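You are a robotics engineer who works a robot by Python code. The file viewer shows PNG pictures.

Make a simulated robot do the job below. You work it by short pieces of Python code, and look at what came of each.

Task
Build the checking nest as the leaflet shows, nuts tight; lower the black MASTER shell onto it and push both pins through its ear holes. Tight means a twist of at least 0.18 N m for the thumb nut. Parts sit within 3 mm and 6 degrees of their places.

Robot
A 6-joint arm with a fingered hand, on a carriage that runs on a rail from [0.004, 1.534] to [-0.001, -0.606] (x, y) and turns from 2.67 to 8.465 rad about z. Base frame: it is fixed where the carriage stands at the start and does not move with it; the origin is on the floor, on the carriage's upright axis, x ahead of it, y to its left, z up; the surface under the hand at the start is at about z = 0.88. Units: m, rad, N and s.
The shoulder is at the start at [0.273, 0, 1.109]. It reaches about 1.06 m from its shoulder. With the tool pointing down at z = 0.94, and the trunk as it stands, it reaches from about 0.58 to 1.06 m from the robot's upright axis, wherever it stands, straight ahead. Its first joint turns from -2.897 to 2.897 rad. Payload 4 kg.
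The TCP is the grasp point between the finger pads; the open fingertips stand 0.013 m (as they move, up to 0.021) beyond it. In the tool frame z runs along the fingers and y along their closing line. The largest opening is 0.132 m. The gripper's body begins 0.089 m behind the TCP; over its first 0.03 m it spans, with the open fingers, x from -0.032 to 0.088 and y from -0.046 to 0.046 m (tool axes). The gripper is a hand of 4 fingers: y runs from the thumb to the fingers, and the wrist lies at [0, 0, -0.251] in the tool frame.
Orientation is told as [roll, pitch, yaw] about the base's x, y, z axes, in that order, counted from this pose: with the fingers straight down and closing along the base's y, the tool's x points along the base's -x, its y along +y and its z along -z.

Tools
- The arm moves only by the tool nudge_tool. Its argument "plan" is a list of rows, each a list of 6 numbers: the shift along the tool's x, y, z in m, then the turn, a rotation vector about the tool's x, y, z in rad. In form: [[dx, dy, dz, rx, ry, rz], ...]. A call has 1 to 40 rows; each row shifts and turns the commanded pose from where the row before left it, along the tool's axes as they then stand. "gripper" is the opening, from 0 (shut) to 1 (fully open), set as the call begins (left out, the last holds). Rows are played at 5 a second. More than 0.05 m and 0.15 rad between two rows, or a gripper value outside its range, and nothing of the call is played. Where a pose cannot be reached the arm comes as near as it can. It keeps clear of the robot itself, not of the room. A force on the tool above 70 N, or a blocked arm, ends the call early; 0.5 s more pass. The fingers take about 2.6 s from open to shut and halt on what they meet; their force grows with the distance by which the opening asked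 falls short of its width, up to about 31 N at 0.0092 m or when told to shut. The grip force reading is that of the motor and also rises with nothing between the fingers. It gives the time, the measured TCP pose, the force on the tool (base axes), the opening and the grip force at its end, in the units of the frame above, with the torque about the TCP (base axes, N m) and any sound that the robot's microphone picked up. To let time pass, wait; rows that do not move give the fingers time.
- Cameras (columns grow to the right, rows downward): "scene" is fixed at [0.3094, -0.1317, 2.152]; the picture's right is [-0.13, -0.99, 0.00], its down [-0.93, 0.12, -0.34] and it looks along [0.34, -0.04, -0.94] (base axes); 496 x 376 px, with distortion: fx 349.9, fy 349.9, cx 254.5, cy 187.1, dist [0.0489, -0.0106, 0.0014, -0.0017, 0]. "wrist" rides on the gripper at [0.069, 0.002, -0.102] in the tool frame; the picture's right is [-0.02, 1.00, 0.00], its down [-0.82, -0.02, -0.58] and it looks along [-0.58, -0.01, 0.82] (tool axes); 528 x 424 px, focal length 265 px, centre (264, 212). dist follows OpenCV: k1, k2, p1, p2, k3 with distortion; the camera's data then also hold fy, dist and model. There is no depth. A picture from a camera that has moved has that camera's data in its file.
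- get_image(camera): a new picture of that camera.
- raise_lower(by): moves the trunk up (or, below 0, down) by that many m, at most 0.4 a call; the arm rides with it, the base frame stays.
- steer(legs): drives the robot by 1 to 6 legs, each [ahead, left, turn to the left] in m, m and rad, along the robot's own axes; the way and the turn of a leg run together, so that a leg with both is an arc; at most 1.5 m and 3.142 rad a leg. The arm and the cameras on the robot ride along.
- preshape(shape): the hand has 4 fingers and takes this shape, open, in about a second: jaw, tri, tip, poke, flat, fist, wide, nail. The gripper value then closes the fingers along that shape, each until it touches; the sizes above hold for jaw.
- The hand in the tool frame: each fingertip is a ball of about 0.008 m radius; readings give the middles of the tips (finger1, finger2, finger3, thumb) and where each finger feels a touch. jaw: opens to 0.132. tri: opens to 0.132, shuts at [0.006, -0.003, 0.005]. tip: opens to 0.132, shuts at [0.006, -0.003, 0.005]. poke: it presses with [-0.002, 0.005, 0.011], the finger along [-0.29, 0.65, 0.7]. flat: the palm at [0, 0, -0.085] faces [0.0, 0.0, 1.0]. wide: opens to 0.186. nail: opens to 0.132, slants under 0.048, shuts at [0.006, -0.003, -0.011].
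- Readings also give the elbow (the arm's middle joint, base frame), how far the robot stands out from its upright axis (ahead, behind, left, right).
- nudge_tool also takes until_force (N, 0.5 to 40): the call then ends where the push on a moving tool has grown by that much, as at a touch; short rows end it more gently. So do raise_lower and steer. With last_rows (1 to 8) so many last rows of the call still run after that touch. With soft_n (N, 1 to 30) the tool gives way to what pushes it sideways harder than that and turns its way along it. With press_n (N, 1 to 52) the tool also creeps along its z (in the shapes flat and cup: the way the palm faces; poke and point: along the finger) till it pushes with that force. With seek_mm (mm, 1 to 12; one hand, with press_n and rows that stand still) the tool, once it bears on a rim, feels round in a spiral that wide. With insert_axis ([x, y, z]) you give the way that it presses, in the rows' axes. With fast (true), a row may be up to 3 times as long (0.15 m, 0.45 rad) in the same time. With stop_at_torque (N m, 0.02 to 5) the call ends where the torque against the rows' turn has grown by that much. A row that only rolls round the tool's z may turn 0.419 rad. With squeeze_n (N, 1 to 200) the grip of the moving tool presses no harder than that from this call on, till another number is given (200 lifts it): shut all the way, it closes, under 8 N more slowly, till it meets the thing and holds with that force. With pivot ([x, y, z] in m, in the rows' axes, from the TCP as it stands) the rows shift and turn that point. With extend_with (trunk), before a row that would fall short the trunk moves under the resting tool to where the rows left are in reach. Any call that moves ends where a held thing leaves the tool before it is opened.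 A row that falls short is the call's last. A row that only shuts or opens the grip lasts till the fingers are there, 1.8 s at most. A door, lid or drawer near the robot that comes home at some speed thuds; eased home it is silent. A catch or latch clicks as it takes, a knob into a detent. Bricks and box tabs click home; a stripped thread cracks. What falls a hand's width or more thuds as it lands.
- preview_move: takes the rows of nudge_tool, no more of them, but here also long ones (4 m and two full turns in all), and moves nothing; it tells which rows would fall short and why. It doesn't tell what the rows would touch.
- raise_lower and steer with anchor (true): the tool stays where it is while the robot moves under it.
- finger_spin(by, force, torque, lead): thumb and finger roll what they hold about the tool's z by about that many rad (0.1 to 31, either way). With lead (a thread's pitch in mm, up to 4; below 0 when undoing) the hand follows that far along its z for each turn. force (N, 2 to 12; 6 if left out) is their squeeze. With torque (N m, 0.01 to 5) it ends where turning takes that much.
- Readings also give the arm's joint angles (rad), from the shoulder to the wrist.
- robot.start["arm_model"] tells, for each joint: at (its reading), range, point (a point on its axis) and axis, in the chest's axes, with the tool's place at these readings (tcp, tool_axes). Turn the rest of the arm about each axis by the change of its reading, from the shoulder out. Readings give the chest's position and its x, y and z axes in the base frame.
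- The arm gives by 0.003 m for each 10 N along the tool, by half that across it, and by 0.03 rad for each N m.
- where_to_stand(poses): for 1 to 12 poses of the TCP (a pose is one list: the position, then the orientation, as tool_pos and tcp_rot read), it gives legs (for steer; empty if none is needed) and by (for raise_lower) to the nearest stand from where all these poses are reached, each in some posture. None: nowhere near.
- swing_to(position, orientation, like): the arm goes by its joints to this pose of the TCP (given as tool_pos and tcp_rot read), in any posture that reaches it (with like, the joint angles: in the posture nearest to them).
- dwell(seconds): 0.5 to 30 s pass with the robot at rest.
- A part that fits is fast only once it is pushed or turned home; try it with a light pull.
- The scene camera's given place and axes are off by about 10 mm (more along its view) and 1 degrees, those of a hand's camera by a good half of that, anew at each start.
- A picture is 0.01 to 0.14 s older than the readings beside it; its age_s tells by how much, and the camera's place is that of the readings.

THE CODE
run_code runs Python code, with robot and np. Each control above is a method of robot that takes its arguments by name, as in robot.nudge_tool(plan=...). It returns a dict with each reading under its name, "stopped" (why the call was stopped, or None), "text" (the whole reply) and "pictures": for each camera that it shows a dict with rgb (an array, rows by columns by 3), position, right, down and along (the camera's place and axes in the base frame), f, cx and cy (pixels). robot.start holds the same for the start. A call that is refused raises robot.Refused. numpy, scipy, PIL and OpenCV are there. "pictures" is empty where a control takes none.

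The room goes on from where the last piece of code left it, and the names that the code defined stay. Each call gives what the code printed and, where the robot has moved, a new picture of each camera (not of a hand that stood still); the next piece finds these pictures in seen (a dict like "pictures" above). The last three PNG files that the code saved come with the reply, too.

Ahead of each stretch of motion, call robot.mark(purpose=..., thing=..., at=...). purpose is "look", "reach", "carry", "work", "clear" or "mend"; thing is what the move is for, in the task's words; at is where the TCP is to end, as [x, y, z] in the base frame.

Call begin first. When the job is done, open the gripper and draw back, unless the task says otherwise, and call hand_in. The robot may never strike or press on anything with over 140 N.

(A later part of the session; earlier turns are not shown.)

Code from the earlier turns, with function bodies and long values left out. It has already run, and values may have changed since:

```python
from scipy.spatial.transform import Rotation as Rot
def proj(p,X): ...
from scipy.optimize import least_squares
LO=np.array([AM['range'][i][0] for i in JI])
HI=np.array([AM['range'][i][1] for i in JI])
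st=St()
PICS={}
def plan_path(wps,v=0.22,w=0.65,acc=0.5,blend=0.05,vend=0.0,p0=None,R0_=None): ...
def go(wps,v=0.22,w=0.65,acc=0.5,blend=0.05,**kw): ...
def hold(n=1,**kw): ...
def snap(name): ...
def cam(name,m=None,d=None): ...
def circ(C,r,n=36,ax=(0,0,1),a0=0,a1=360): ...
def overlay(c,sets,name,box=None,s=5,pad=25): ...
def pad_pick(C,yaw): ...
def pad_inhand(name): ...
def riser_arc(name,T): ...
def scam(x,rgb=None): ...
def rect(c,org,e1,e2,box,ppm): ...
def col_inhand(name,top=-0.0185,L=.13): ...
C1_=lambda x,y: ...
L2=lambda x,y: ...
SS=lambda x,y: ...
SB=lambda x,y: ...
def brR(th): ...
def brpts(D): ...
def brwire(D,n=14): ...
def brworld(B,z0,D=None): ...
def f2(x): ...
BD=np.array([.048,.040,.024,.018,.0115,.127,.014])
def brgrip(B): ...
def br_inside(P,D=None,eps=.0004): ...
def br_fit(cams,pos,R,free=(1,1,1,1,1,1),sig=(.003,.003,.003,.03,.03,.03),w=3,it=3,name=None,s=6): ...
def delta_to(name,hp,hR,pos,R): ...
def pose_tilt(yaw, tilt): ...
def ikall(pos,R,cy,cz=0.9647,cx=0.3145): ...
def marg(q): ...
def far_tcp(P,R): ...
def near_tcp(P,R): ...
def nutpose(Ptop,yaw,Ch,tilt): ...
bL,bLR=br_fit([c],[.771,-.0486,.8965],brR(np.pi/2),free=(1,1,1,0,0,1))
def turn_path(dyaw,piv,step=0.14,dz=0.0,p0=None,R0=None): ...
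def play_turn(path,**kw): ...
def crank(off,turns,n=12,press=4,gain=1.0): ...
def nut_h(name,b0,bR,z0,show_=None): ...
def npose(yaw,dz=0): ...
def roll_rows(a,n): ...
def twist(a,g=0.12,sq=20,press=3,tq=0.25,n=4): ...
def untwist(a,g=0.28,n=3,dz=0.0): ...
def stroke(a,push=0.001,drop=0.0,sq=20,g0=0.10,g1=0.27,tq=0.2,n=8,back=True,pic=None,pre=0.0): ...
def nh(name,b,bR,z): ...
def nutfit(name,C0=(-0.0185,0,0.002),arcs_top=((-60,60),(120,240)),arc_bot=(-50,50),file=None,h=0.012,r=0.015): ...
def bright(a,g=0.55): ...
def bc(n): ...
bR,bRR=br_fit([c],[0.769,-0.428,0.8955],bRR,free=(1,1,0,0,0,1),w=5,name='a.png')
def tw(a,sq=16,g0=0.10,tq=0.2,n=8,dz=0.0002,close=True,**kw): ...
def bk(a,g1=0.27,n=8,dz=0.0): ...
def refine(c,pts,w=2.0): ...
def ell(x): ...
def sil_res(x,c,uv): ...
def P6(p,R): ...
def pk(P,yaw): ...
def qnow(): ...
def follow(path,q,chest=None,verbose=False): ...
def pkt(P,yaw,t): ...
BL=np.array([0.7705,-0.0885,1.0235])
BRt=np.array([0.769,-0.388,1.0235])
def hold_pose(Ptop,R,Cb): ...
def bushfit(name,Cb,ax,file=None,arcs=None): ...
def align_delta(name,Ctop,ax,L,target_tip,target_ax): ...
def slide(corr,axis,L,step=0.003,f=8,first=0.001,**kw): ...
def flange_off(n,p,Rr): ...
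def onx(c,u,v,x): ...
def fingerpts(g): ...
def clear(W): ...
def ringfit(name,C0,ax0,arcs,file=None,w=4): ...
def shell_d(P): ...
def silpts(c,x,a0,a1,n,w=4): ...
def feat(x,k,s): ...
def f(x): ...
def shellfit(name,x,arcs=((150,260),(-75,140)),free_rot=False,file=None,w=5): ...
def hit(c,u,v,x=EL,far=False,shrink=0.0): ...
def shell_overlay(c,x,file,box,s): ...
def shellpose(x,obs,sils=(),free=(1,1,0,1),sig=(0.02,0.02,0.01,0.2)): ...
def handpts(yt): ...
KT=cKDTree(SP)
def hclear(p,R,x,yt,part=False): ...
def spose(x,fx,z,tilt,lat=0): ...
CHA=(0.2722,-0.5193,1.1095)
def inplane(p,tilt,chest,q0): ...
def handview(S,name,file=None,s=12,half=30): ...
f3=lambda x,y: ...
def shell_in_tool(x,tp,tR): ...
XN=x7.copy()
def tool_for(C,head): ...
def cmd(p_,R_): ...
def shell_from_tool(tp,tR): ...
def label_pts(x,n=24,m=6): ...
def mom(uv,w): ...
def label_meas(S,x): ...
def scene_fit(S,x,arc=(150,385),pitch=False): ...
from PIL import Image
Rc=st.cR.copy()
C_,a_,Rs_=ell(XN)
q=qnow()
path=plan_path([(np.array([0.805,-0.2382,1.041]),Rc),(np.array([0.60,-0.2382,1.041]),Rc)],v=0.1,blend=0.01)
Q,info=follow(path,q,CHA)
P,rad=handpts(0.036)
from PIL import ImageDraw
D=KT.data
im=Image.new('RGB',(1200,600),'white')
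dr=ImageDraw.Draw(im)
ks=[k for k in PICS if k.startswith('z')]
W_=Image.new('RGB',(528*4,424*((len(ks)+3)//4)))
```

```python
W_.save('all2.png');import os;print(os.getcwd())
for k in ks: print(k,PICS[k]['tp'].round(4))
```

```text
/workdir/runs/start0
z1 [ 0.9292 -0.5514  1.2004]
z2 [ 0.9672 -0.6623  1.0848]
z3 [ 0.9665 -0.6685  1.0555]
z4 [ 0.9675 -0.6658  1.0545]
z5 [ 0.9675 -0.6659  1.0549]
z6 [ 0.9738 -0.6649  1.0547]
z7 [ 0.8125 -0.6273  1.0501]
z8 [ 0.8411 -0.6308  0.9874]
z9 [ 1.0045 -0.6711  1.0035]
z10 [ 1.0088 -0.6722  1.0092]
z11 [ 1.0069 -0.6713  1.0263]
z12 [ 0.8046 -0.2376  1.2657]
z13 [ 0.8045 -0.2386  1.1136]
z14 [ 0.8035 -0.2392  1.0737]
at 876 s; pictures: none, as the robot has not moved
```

View /workdir/runs/start0/all2.png

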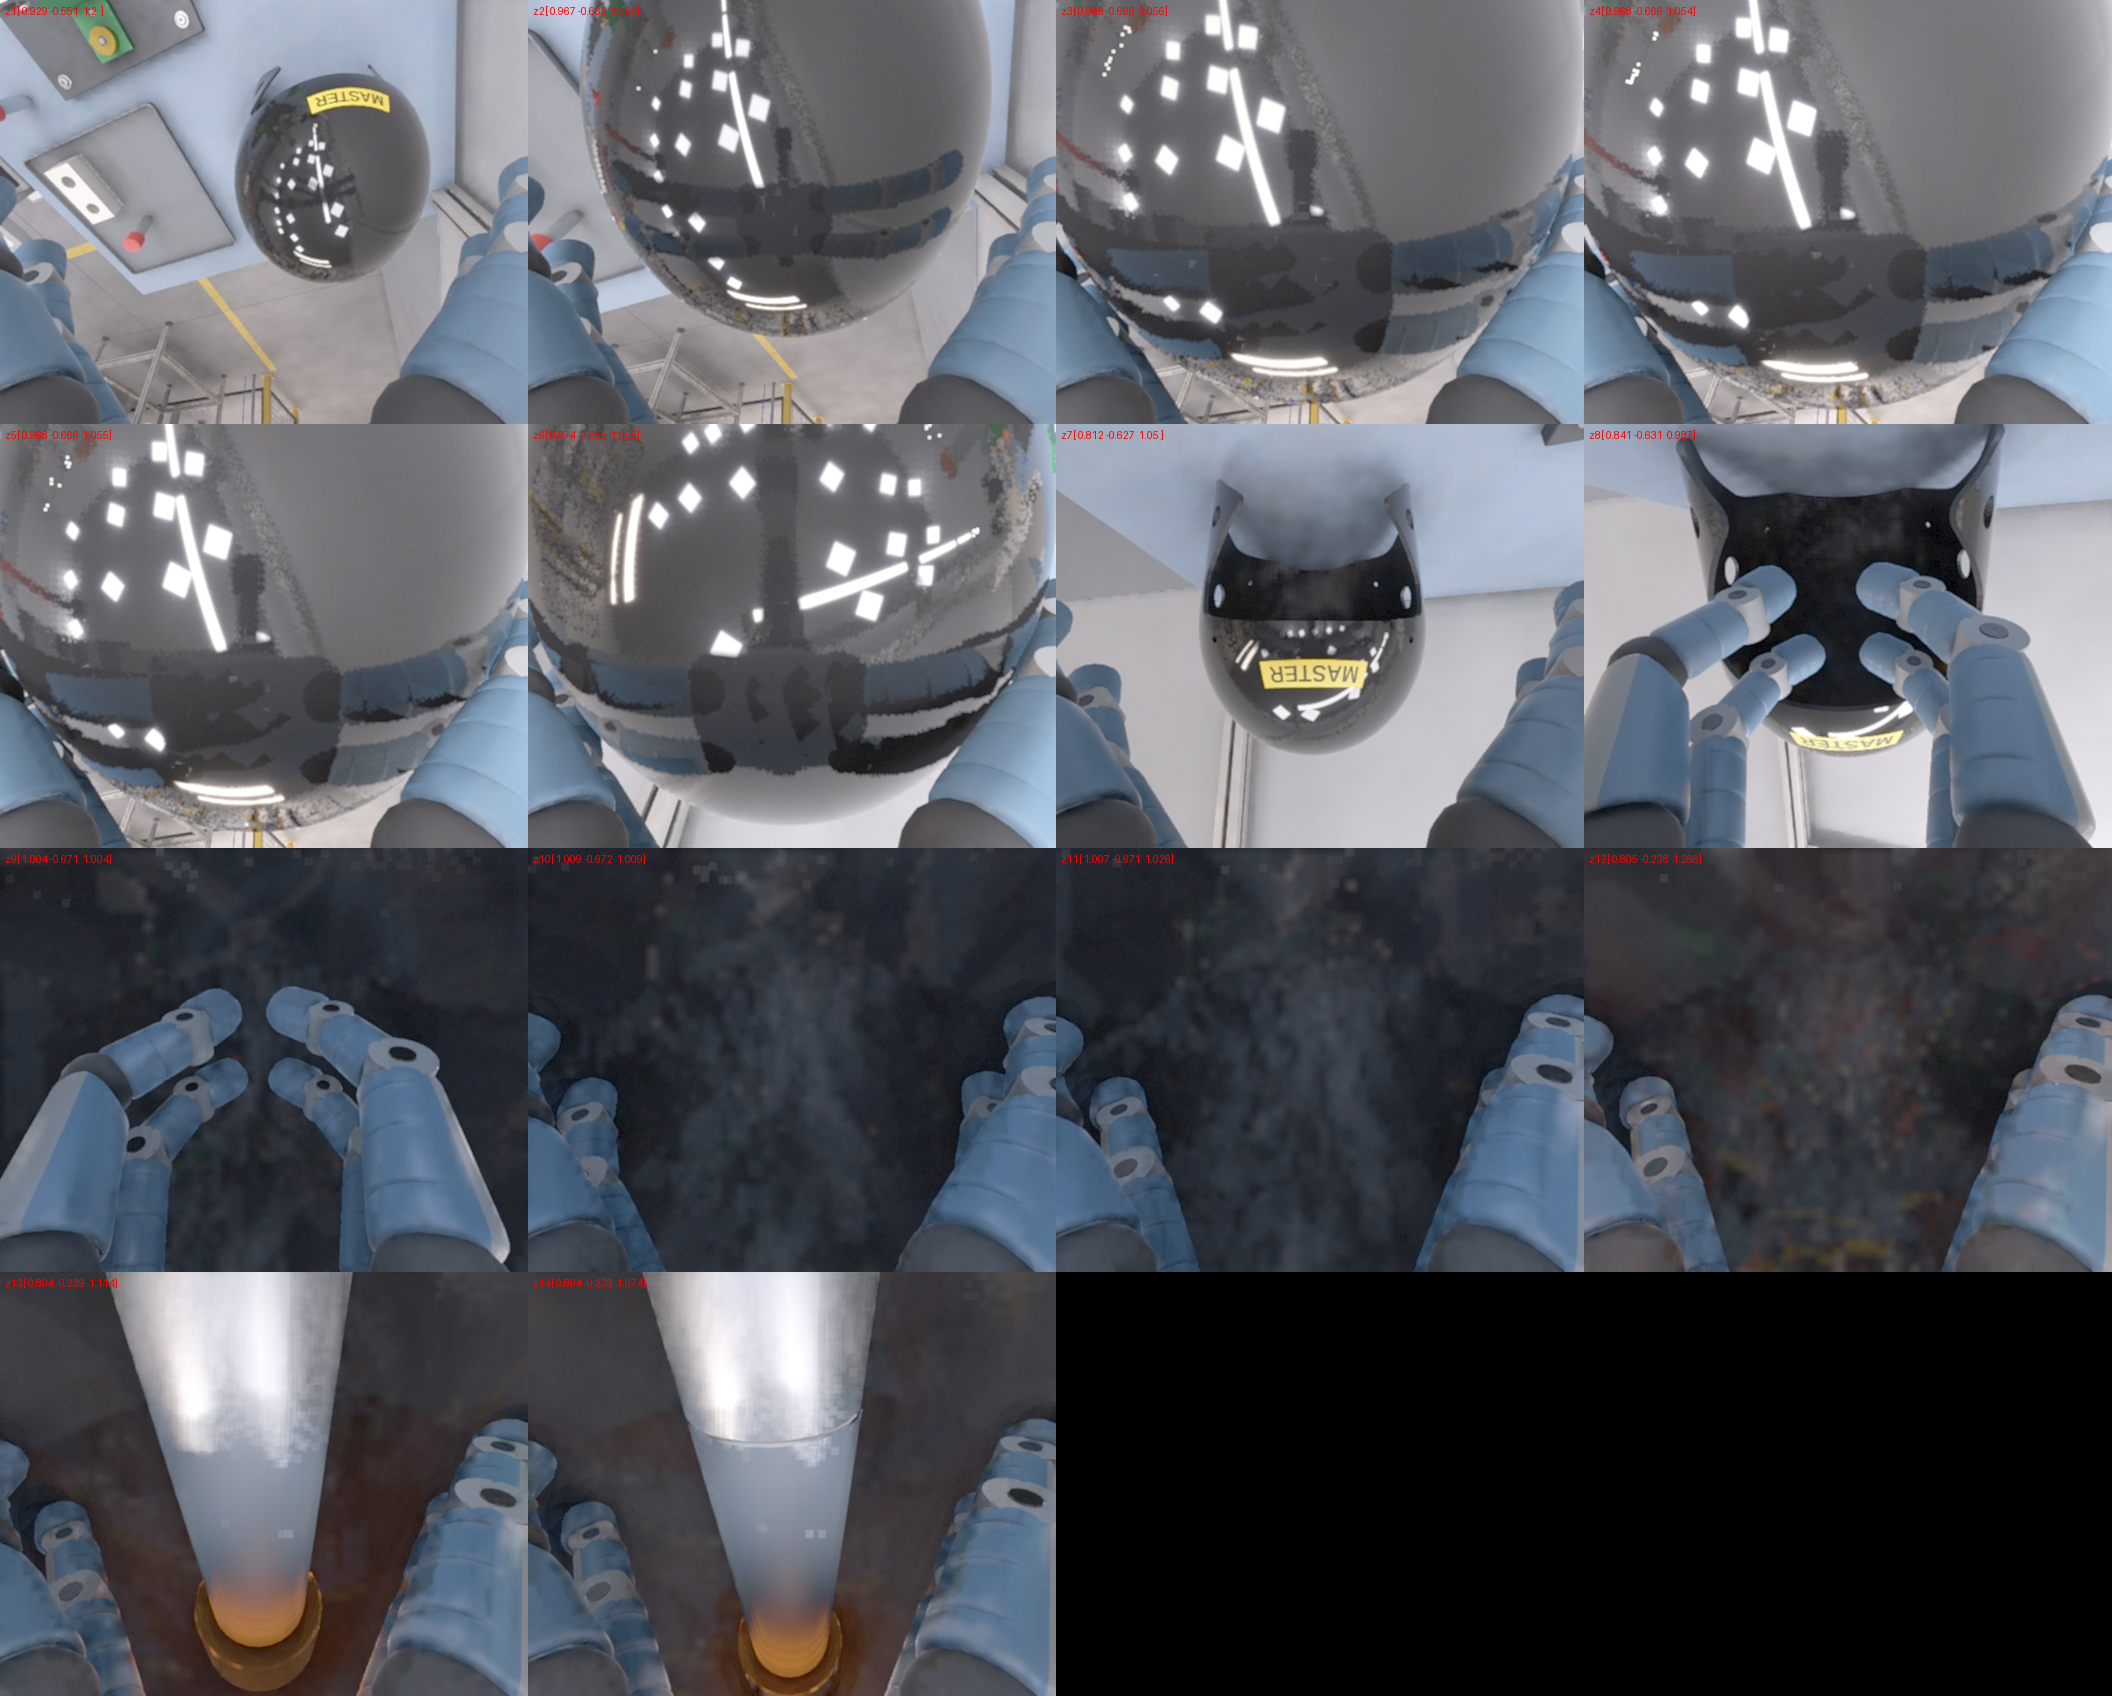

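```python
robot.mark(purpose='clear',thing='MASTER shell',at=[0.62,-0.238,1.055])
r=hold(1,gripper=0.3)
print(r['fingertips'])
r=go([(np.array([0.803,-0.2382,1.0405]),Rc),(np.array([0.737,-0.2382,1.0405]),Rc)],v=0.06,blend=0.008,until_force=3)
print(r['fingertips'])
```

```text
t 876.4 pos [0.8045, -0.2404, 1.0727] rot [-3.094, -1.501, 3.091] F [0.4, 0.1, -0.6] T [0.0, 0.03, 0.0] w 0.1615 gf 0.2 stop None
    mean force: [0.63, -0.13, 1.12]
    joints allow a turn about the tool's z of: [4.712, -1.222]
[[0.0187, 0.0887, -0.0034], [-0.0188, 0.0885, -0.0044], [-0.0179, -0.0882, -0.0038], [0.0183, -0.0884, -0.0027]]
t 880.7 pos [0.7365, -0.2384, 1.0407] rot [-3.101, -1.501, 3.093] F [0.5, 0.8, -0.1] T [0.02, 0.01, 0.01] w 0.0555 gf 0.1 stop None
    joints allow a turn about the tool's z of: [4.538, -1.396]
[[0.0181, 0.0353, 0.0051], [-0.0178, 0.0347, 0.0045], [-0.0175, -0.0363, 0.005], [0.0176, -0.0355, 0.0043]]
at 881 s; pictures: scene, wrist
```

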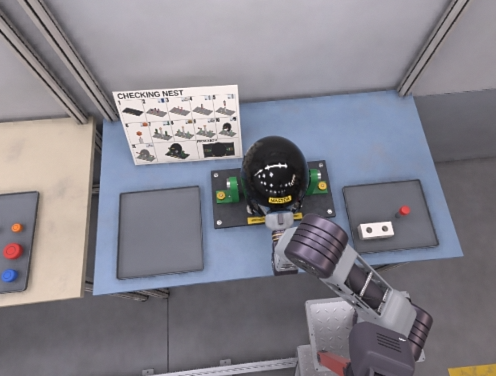

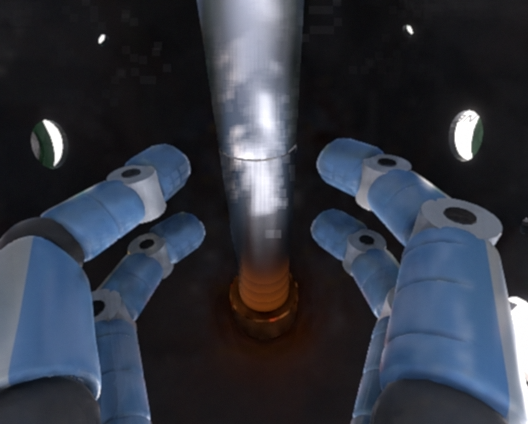

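```python
snap('e1')
r=go([(np.array([0.715,-0.2382,1.051]),Rc),(np.array([0.655,-0.2382,1.053]),Rc),(np.array([0.618,-0.2382,1.053]),Rc)],v=0.08,blend=0.01,gripper=0.2)
snap('e2')
for k in('e1','e2'):
    shell_overlay(cam(k),XN,k+'.png',(0,0,528,424),2)
```

```text
t 883.2 pos [0.6183, -0.2369, 1.0534] rot [-3.096, -1.504, 3.086] F [0.8, 0.5, -0.2] T [-0.01, 0.04, 0.0] w 0.0372 gf 0.1 stop None
    joints allow a turn about the tool's z of: [0.0, 0.0]
e1.png box (0, 0, 528, 424) s 2
e2.png box (0, 0, 528, 424) s 2
at 883 s; pictures: scene, wrist, e1.png, e2.png
```

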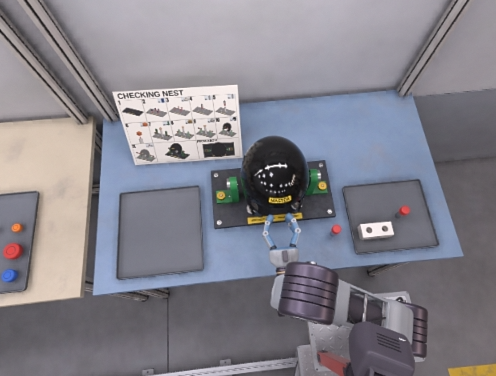

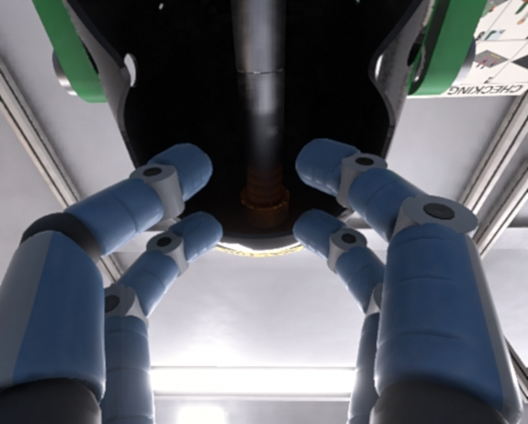

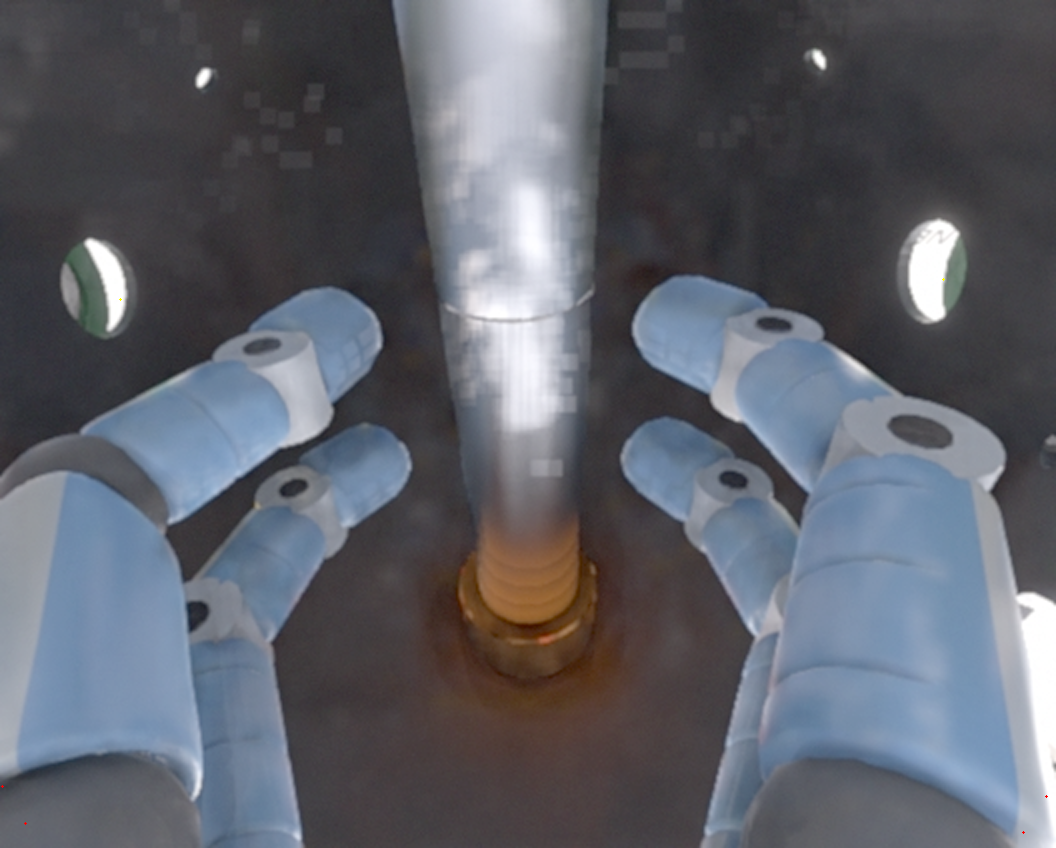

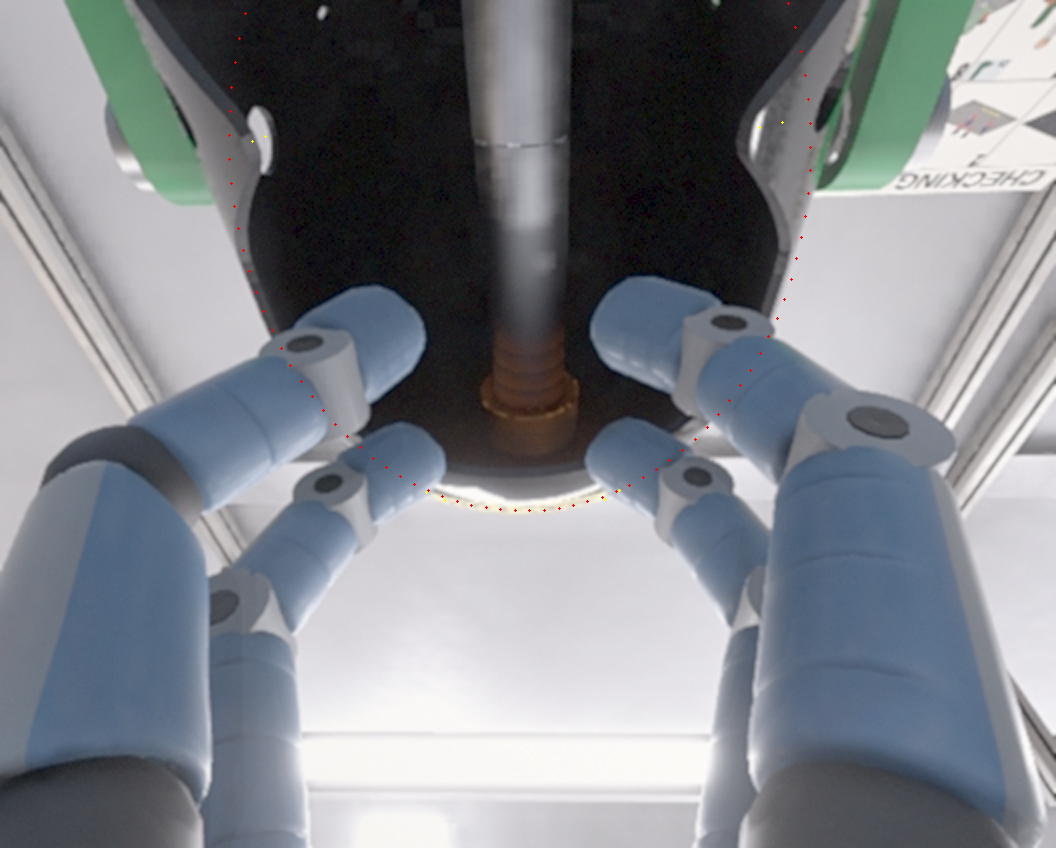

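```python
for k in('e1','e2'):
    c=cam(k);print(k,c['position'],[proj(c,feat(XN,'e',s))[0].round(1) for s in(1,-1)])
def multi(items,file,s):
    ims=[]
    for c,box in items:
        t=Image.fromarray(c['rgb']).crop(box).resize(((box[2]-box[0])*s,(box[3]-box[1])*s),Image.BICUBIC);d=ImageDraw.Draw(t)
        for u in range(-(-box[0]//10)*10,box[2],10): d.line([((u+.5-box[0])*s,0),((u+.5-box[0])*s,8)],fill='red');d.text(((u+.5-box[0])*s+2,8),str(u),fill='red')
        for v in range(-(-box[1]//10)*10,box[3],10): d.line([(0,(v+.5-box[1])*s),(8,(v+.5-box[1])*s)],fill='red');d.text((10,(v+.5-box[1])*s-5),str(v),fill='red')
        ims.append(t)
    o=Image.new('RGB',(sum(t.width for t in ims),max(t.height for t in ims)));x=0
    for t in ims:o.paste(t,(x,0));x+=t.width
    o.save(file)
multi([(bc('e1'),(20,110,80,180)),(bc('e1'),(436,100,496,170))],'a.png',12)
multi([(bc('e2'),(45,25,150,110)),(bc('e2'),(360,20,485,105))],'b.png',8)
```

```text
e1 [ 0.6412 -0.2347  0.9634] [array([ 59.5, 149. ]), array([471.3, 139.4])]
e2 [ 0.5231 -0.2294  0.9792] [array([132.3,  67.7]), array([390.8,  60.6])]
at 883 s; pictures: a.png, b.png
```

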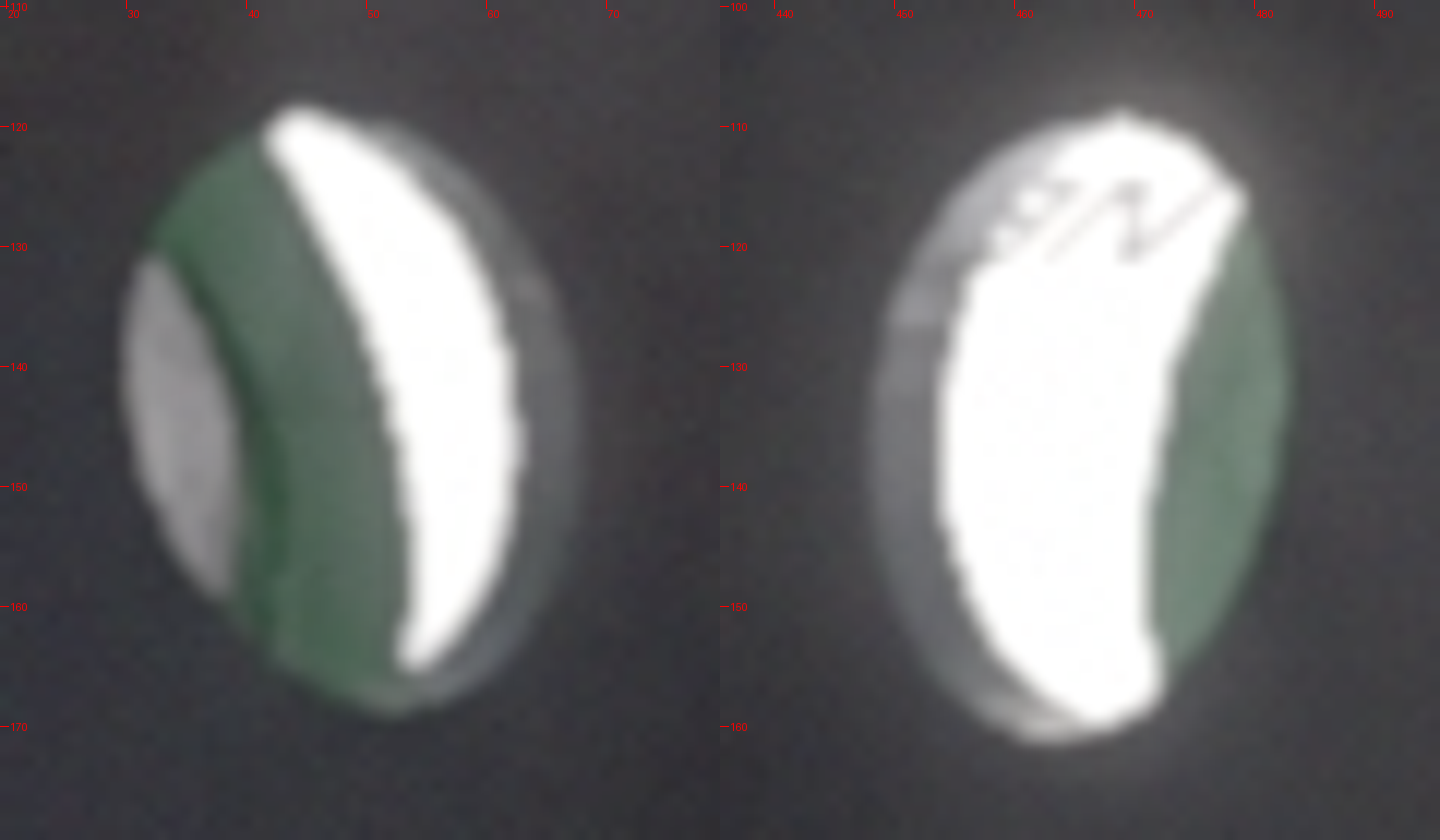

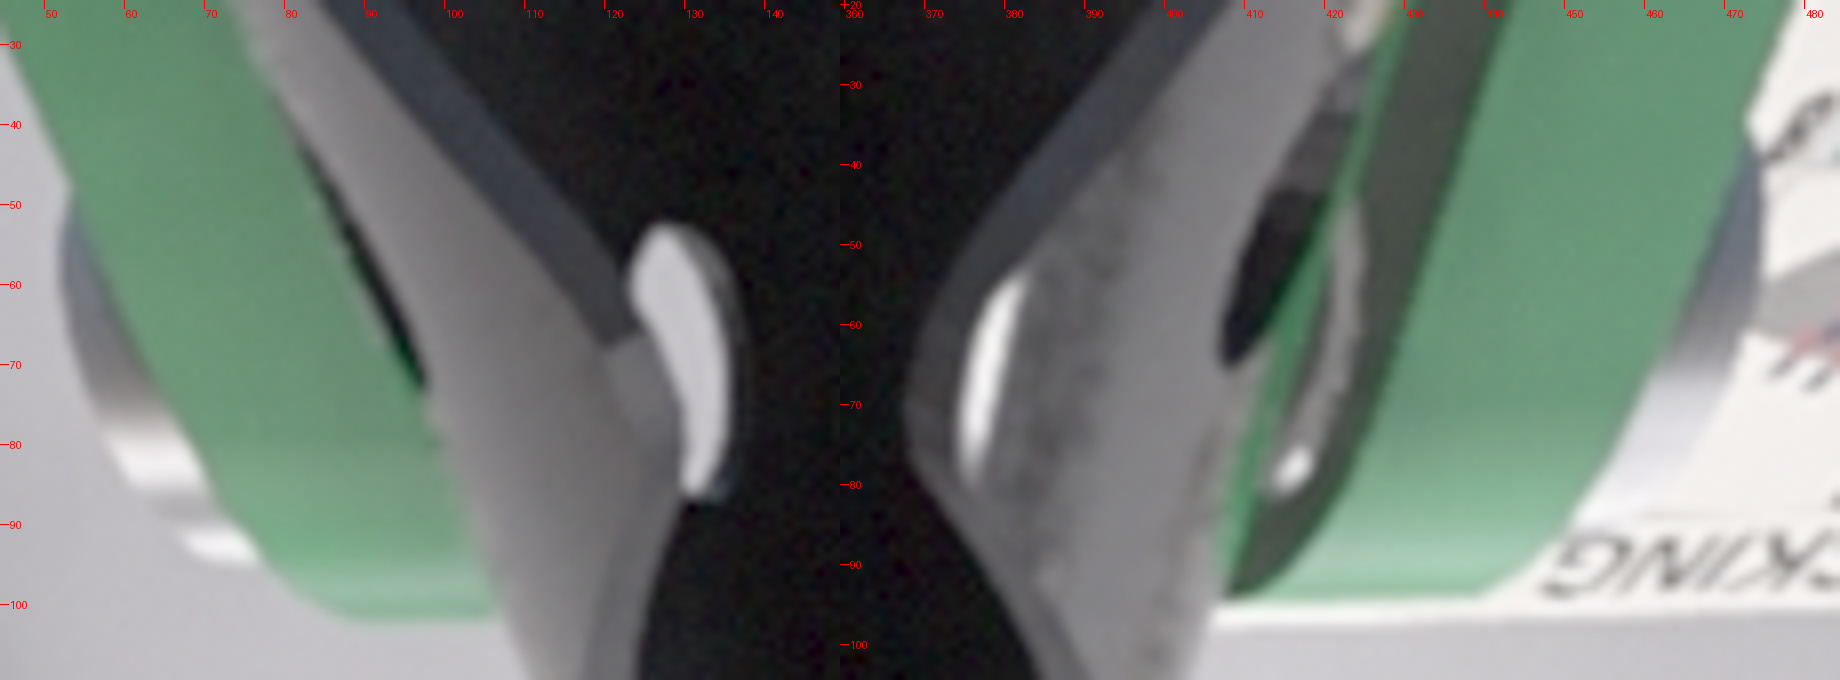

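```python
print(BD)
def nestpts():
    S=[np.concatenate(brwire(BD,25))@R_.T+p_ for p_,R_ in((bL,bLR),(bR,bRR))]
    S.append(np.concatenate([circ(BL+[0,0.01,0],0.02,60,(0,1,0)),circ(BRt-[0,0.01,0],0.02,60,(0,1,0))]))
    S.append(np.concatenate([circ([0.7698,-0.2382,z],0.02,40) for z in(1.0,1.05)]))
    return S
for k in('e1','e2'): overlay(bc(k),nestpts(),k+'.png',box=(0,0,528,230),s=3)
```

```text
[0.048  0.04   0.024  0.018  0.0115 0.127  0.014 ]
e1.png box (0, 0, 528, 230) s 3
e2.png box (0, 0, 528, 230) s 3
at 883 s; pictures: e1.png, e2.png
```

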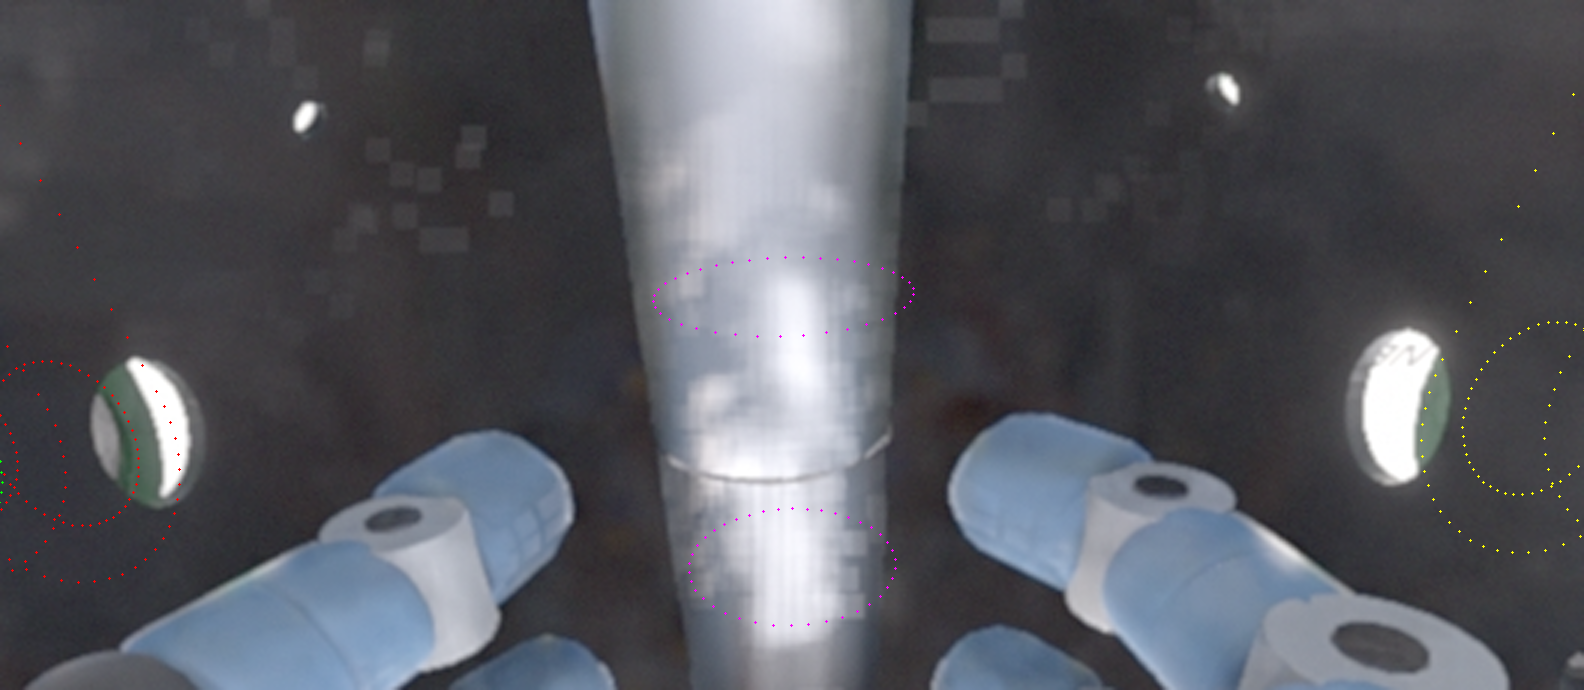

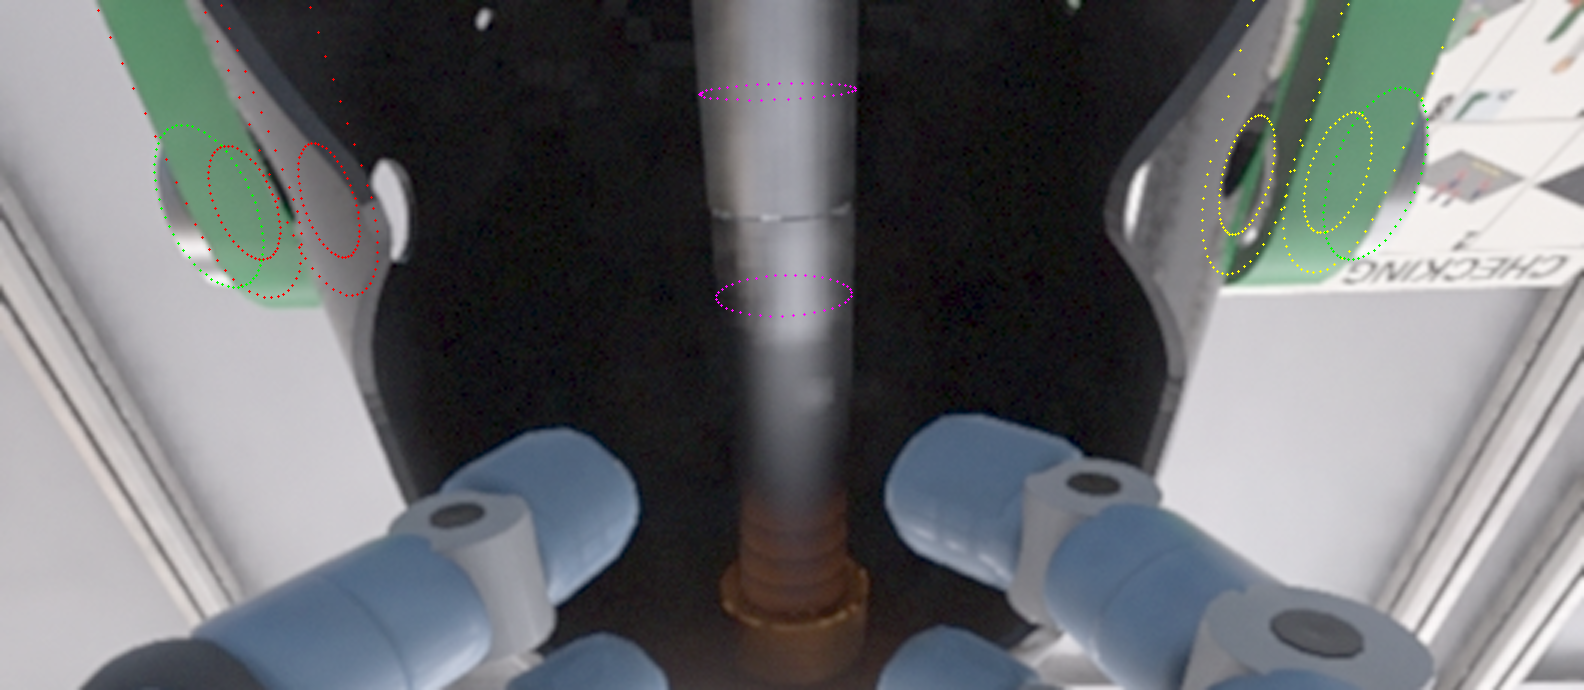

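```python
from scipy.spatial import ConvexHull
def px(L,x0,y0,s,dx=0): L=np.array(L,float);return np.c_[x0+(L[:,0]-dx)/s-.5,y0+L[:,1]/s-.5]
def dcurve(uv,C,closed=False):
    A=C[:-1] if not closed else C;B=C[1:] if not closed else np.roll(C,-1,0);D=B-A;out=[]
    for q in uv:
        t=np.clip(((q-A)*D).sum(1)/((D*D).sum(1)+1e-12),0,1);d=q-(A+t[:,None]*D);k=np.argmin((d*d).sum(1));out.append(np.sign(D[k,0]*d[k,1]-D[k,1]*d[k,0])*np.linalg.norm(d[k]))
    return np.array(out)
def dhull(c,X,uv):
    U=proj(c,X);return dcurve(uv,U[ConvexHull(U).vertices],True)
def brprof(p_,R_,u):
    t=np.radians(np.linspace(0,180,60));q=np.r_[[[u,0.024,0.06]],np.c_[np.full(60,u),0.024*np.cos(t),0.127+0.024*np.sin(t)],[[u,-0.024,0.06]]];return q@R_.T+p_
O=dict(
 hR1=px([(300,107),(380,120),(480,180),(545,270),(578,380),(582,470),(565,580),(520,660),(460,703),(390,716),(320,695),(260,645),(220,600),(150,500),(125,420),(120,340),(145,250),(190,180),(250,130)],20,110,12),
 hL1=px([(1125,115),(1060,120),(980,160),(920,240),(880,340),(868,440),(880,560),(920,660),(980,722),(1050,741),(1110,721),(1170,680),(1230,600),(1272,490),(1292,390),(1280,290),(1240,202),(1186,144)],436,100,12,720),
 hR2=px([(665,222),(700,235),(730,280),(745,350),(742,420),(728,485),(700,502),(640,245),(628,285)],45,25,8),
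 bR1=px([(265,140),(300,200),(340,270),(370,350),(392,430),(408,520),(412,600)],20,110,12)+[.6,0],
 oR1=px([(180,265),(225,335),(258,410),(280,490),(285,560)],20,110,12),
 bL1=px([(1245,215),(1205,290),(1175,370),(1155,470),(1147,560),(1152,630)],436,100,12,720)-[.6,0],
 sR2=px([(0,35),(70,185),(120,290),(200,455),(265,570),(330,615),(400,622),(480,620)],45,25,8),
 fR2=px([(70,195),(60,260),(75,370),(115,470),(200,558)],45,25,8),
 iL2=px([(1510,0),(1460,170),(1400,370),(1350,490),(1290,570),(1235,597)],360,20,8,840),
 sL2=px([(1792,0),(1745,120),(1680,340),(1610,470),(1540,555),(1480,595),(1400,600),(1300,600)],360,20,8,840),
 fL2=px([(1752,140),(1765,220),(1755,310),(1735,380)],360,20,8,840),
 c1=px([(590,0),(612,150),(637,300),(660,440),(680,600),(912,0),(903,150),(896,300),(891,420),(886,600)],0,0,3),
 r1=px([(668,460),(710,475),(770,482),(830,472),(870,454),(888,438)],0,0,3),
 c2=px([(693,0),(700,100),(709,200),(716,270),(857,0),(856,100),(854,200),(853,280)],0,0,3),
 r2=px([(715,213),(745,216),(775,217),(815,214),(848,207)],0,0,3))
def earrim(C,head,roll,s,w,r):
    t=np.radians(np.arange(0,360,6));X=r*np.cos(t);Z=r*np.sin(t)
    Y=s*(w+0.262*Z-X*X/(2*0.145)-Z*Z/(2*0.135))
    return np.c_[X,Y,Z]@Rot.from_euler('ZX',[head,roll]).as_matrix().T+C
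def fE(x):
    c1=cam('e1',d=x[:6]);c2=cam('e2',d=x[6:12]);C=x[12:15];head,roll,w,r,rc,zr=x[15:21];cc=x[21:23]
    col=np.concatenate([circ([cc[0],cc[1],z],rc,72) for z in(0.93,1.12)]);ring=circ([cc[0],cc[1],zr],rc,72)
    eR=earrim(C,head,roll,-1,w,r);eL=earrim(C,head,roll,1,w,r)
    Rh=np.r_[brprof(bR,bRR,-0.04),brprof(bR,bRR,-0.064)];Lh=np.r_[brprof(bL,bLR,-0.04),brprof(bL,bLR,-0.064)]
    res=[dcurve(O['hR1'],proj(c1,eR),True),dcurve(O['hL1'],proj(c1,eL),True),dcurve(O['hR2'],proj(c2,eR),True),
      dcurve(O['bR1'],proj(c1,brprof(bR,bRR,-0.064))),dcurve(O['oR1'],proj(c1,circ(BRt+[0,0.024,0],0.014,60,(0,1,0))),True),dcurve(O['bL1'],proj(c1,brprof(bL,bLR,-0.064))),
      dhull(c2,Rh,O['sR2']),dhull(c2,np.r_[circ(BRt,0.02,60,(0,1,0)),circ(BRt-[0,.01,0],0.02,60,(0,1,0))],O['fR2']),
      dcurve(O['iL2'],proj(c2,brprof(bL,bLR,-0.064))),dhull(c2,Lh,O['sL2']),dhull(c2,np.r_[circ(BL,0.02,60,(0,1,0)),circ(BL+[0,.01,0],0.02,60,(0,1,0))],O['fL2']),
      dhull(c1,col,O['c1']),dcurve(O['r1'],proj(c1,ring),True),dhull(c2,col,O['c2']),dcurve(O['r2'],proj(c2,ring),True)]
    pri=np.r_[x[:3]/.008,x[3:6]/.002,x[6:9]/.008,x[9:12]/.002,(x[:3]-x[6:9])/.006,(x[3:6]-x[9:12])/.0015,head/.05,roll/.01,(w-.104)/.002,(cc-[.7698,-.2382])/.001]
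    return res,pri
x0=np.r_[np.zeros(12),0.7697,-0.2382,1.0235,0,0,0.104,0.013,0.02,1.03,0.7698,-0.2382]
so=least_squares(lambda x:np.concatenate(fE(x)[0]+[fE(x)[1]*0.6]),x0,x_scale=.001,loss='soft_l1',f_scale=.7);xe=so.x
print('cams',xe[:12]);print('ear mid',xe[12:15],'head,roll',np.degrees(xe[15:17]),'w,r,rc,zr',xe[17:21],'col',xe[21:])
print([np.round(np.sqrt((q**2).mean()),2) for q in fE(xe)[0]])
J=so.jac;sd=np.sqrt(np.diag(np.linalg.inv(J.T@J)))*0.6;print('sd',sd[12:])
print('ears',earrim(xe[12:15],xe[15],xe[16],-1,xe[17],xe[18]).mean(0),earrim(xe[12:15],xe[15],xe[16],1,xe[17],xe[18]).mean(0))
```

```text
cams [ 0.0015  0.0044 -0.0014 -0.0001  0.0022  0.0007  0.0011  0.0095 -0.0011  0.0008  0.0007  0.0005]
ear mid [ 0.7717 -0.2419  1.0226] head,roll [ 0.9224 -0.3156] w,r,rc,zr [0.1084 0.0137 0.02   1.0226] col [ 0.7697 -0.2384]
[np.float64(1.68), np.float64(2.07), np.float64(0.81), np.float64(0.61), np.float64(1.36), np.float64(0.44), np.float64(0.74), np.float64(1.0), np.float64(0.38), np.float64(0.83), np.float64(0.31), np.float64(0.74), np.float64(0.4), np.float64(0.23), np.float64(0.35)]
sd [0.0019 0.0011 0.0008 0.013  0.0061 0.0014 0.0002 0.0001 0.0003 0.0008 0.0003]
ears [ 0.7735 -0.3496  1.0232] [ 0.77   -0.1341  1.022 ]
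at 883 s; pictures: none, as the robot has not moved
```

```python
multi([(bc('e1'),(85,22,120,55)),(bc('e1'),(392,13,427,46)),(bc('e2'),(150,0,175,20)),(bc('e2'),(345,0,370,20))],'a.png',14)
multi([(bc('e2'),(100,40,160,175)),(bc('e2'),(355,35,415,170))],'b.png',9)
multi([(bc('z8'),(85,0,185,190)),(bc('z8'),(335,0,435,190))],'c.png',6)
```

```text
at 883 s; pictures: a.png, b.png, c.png
```

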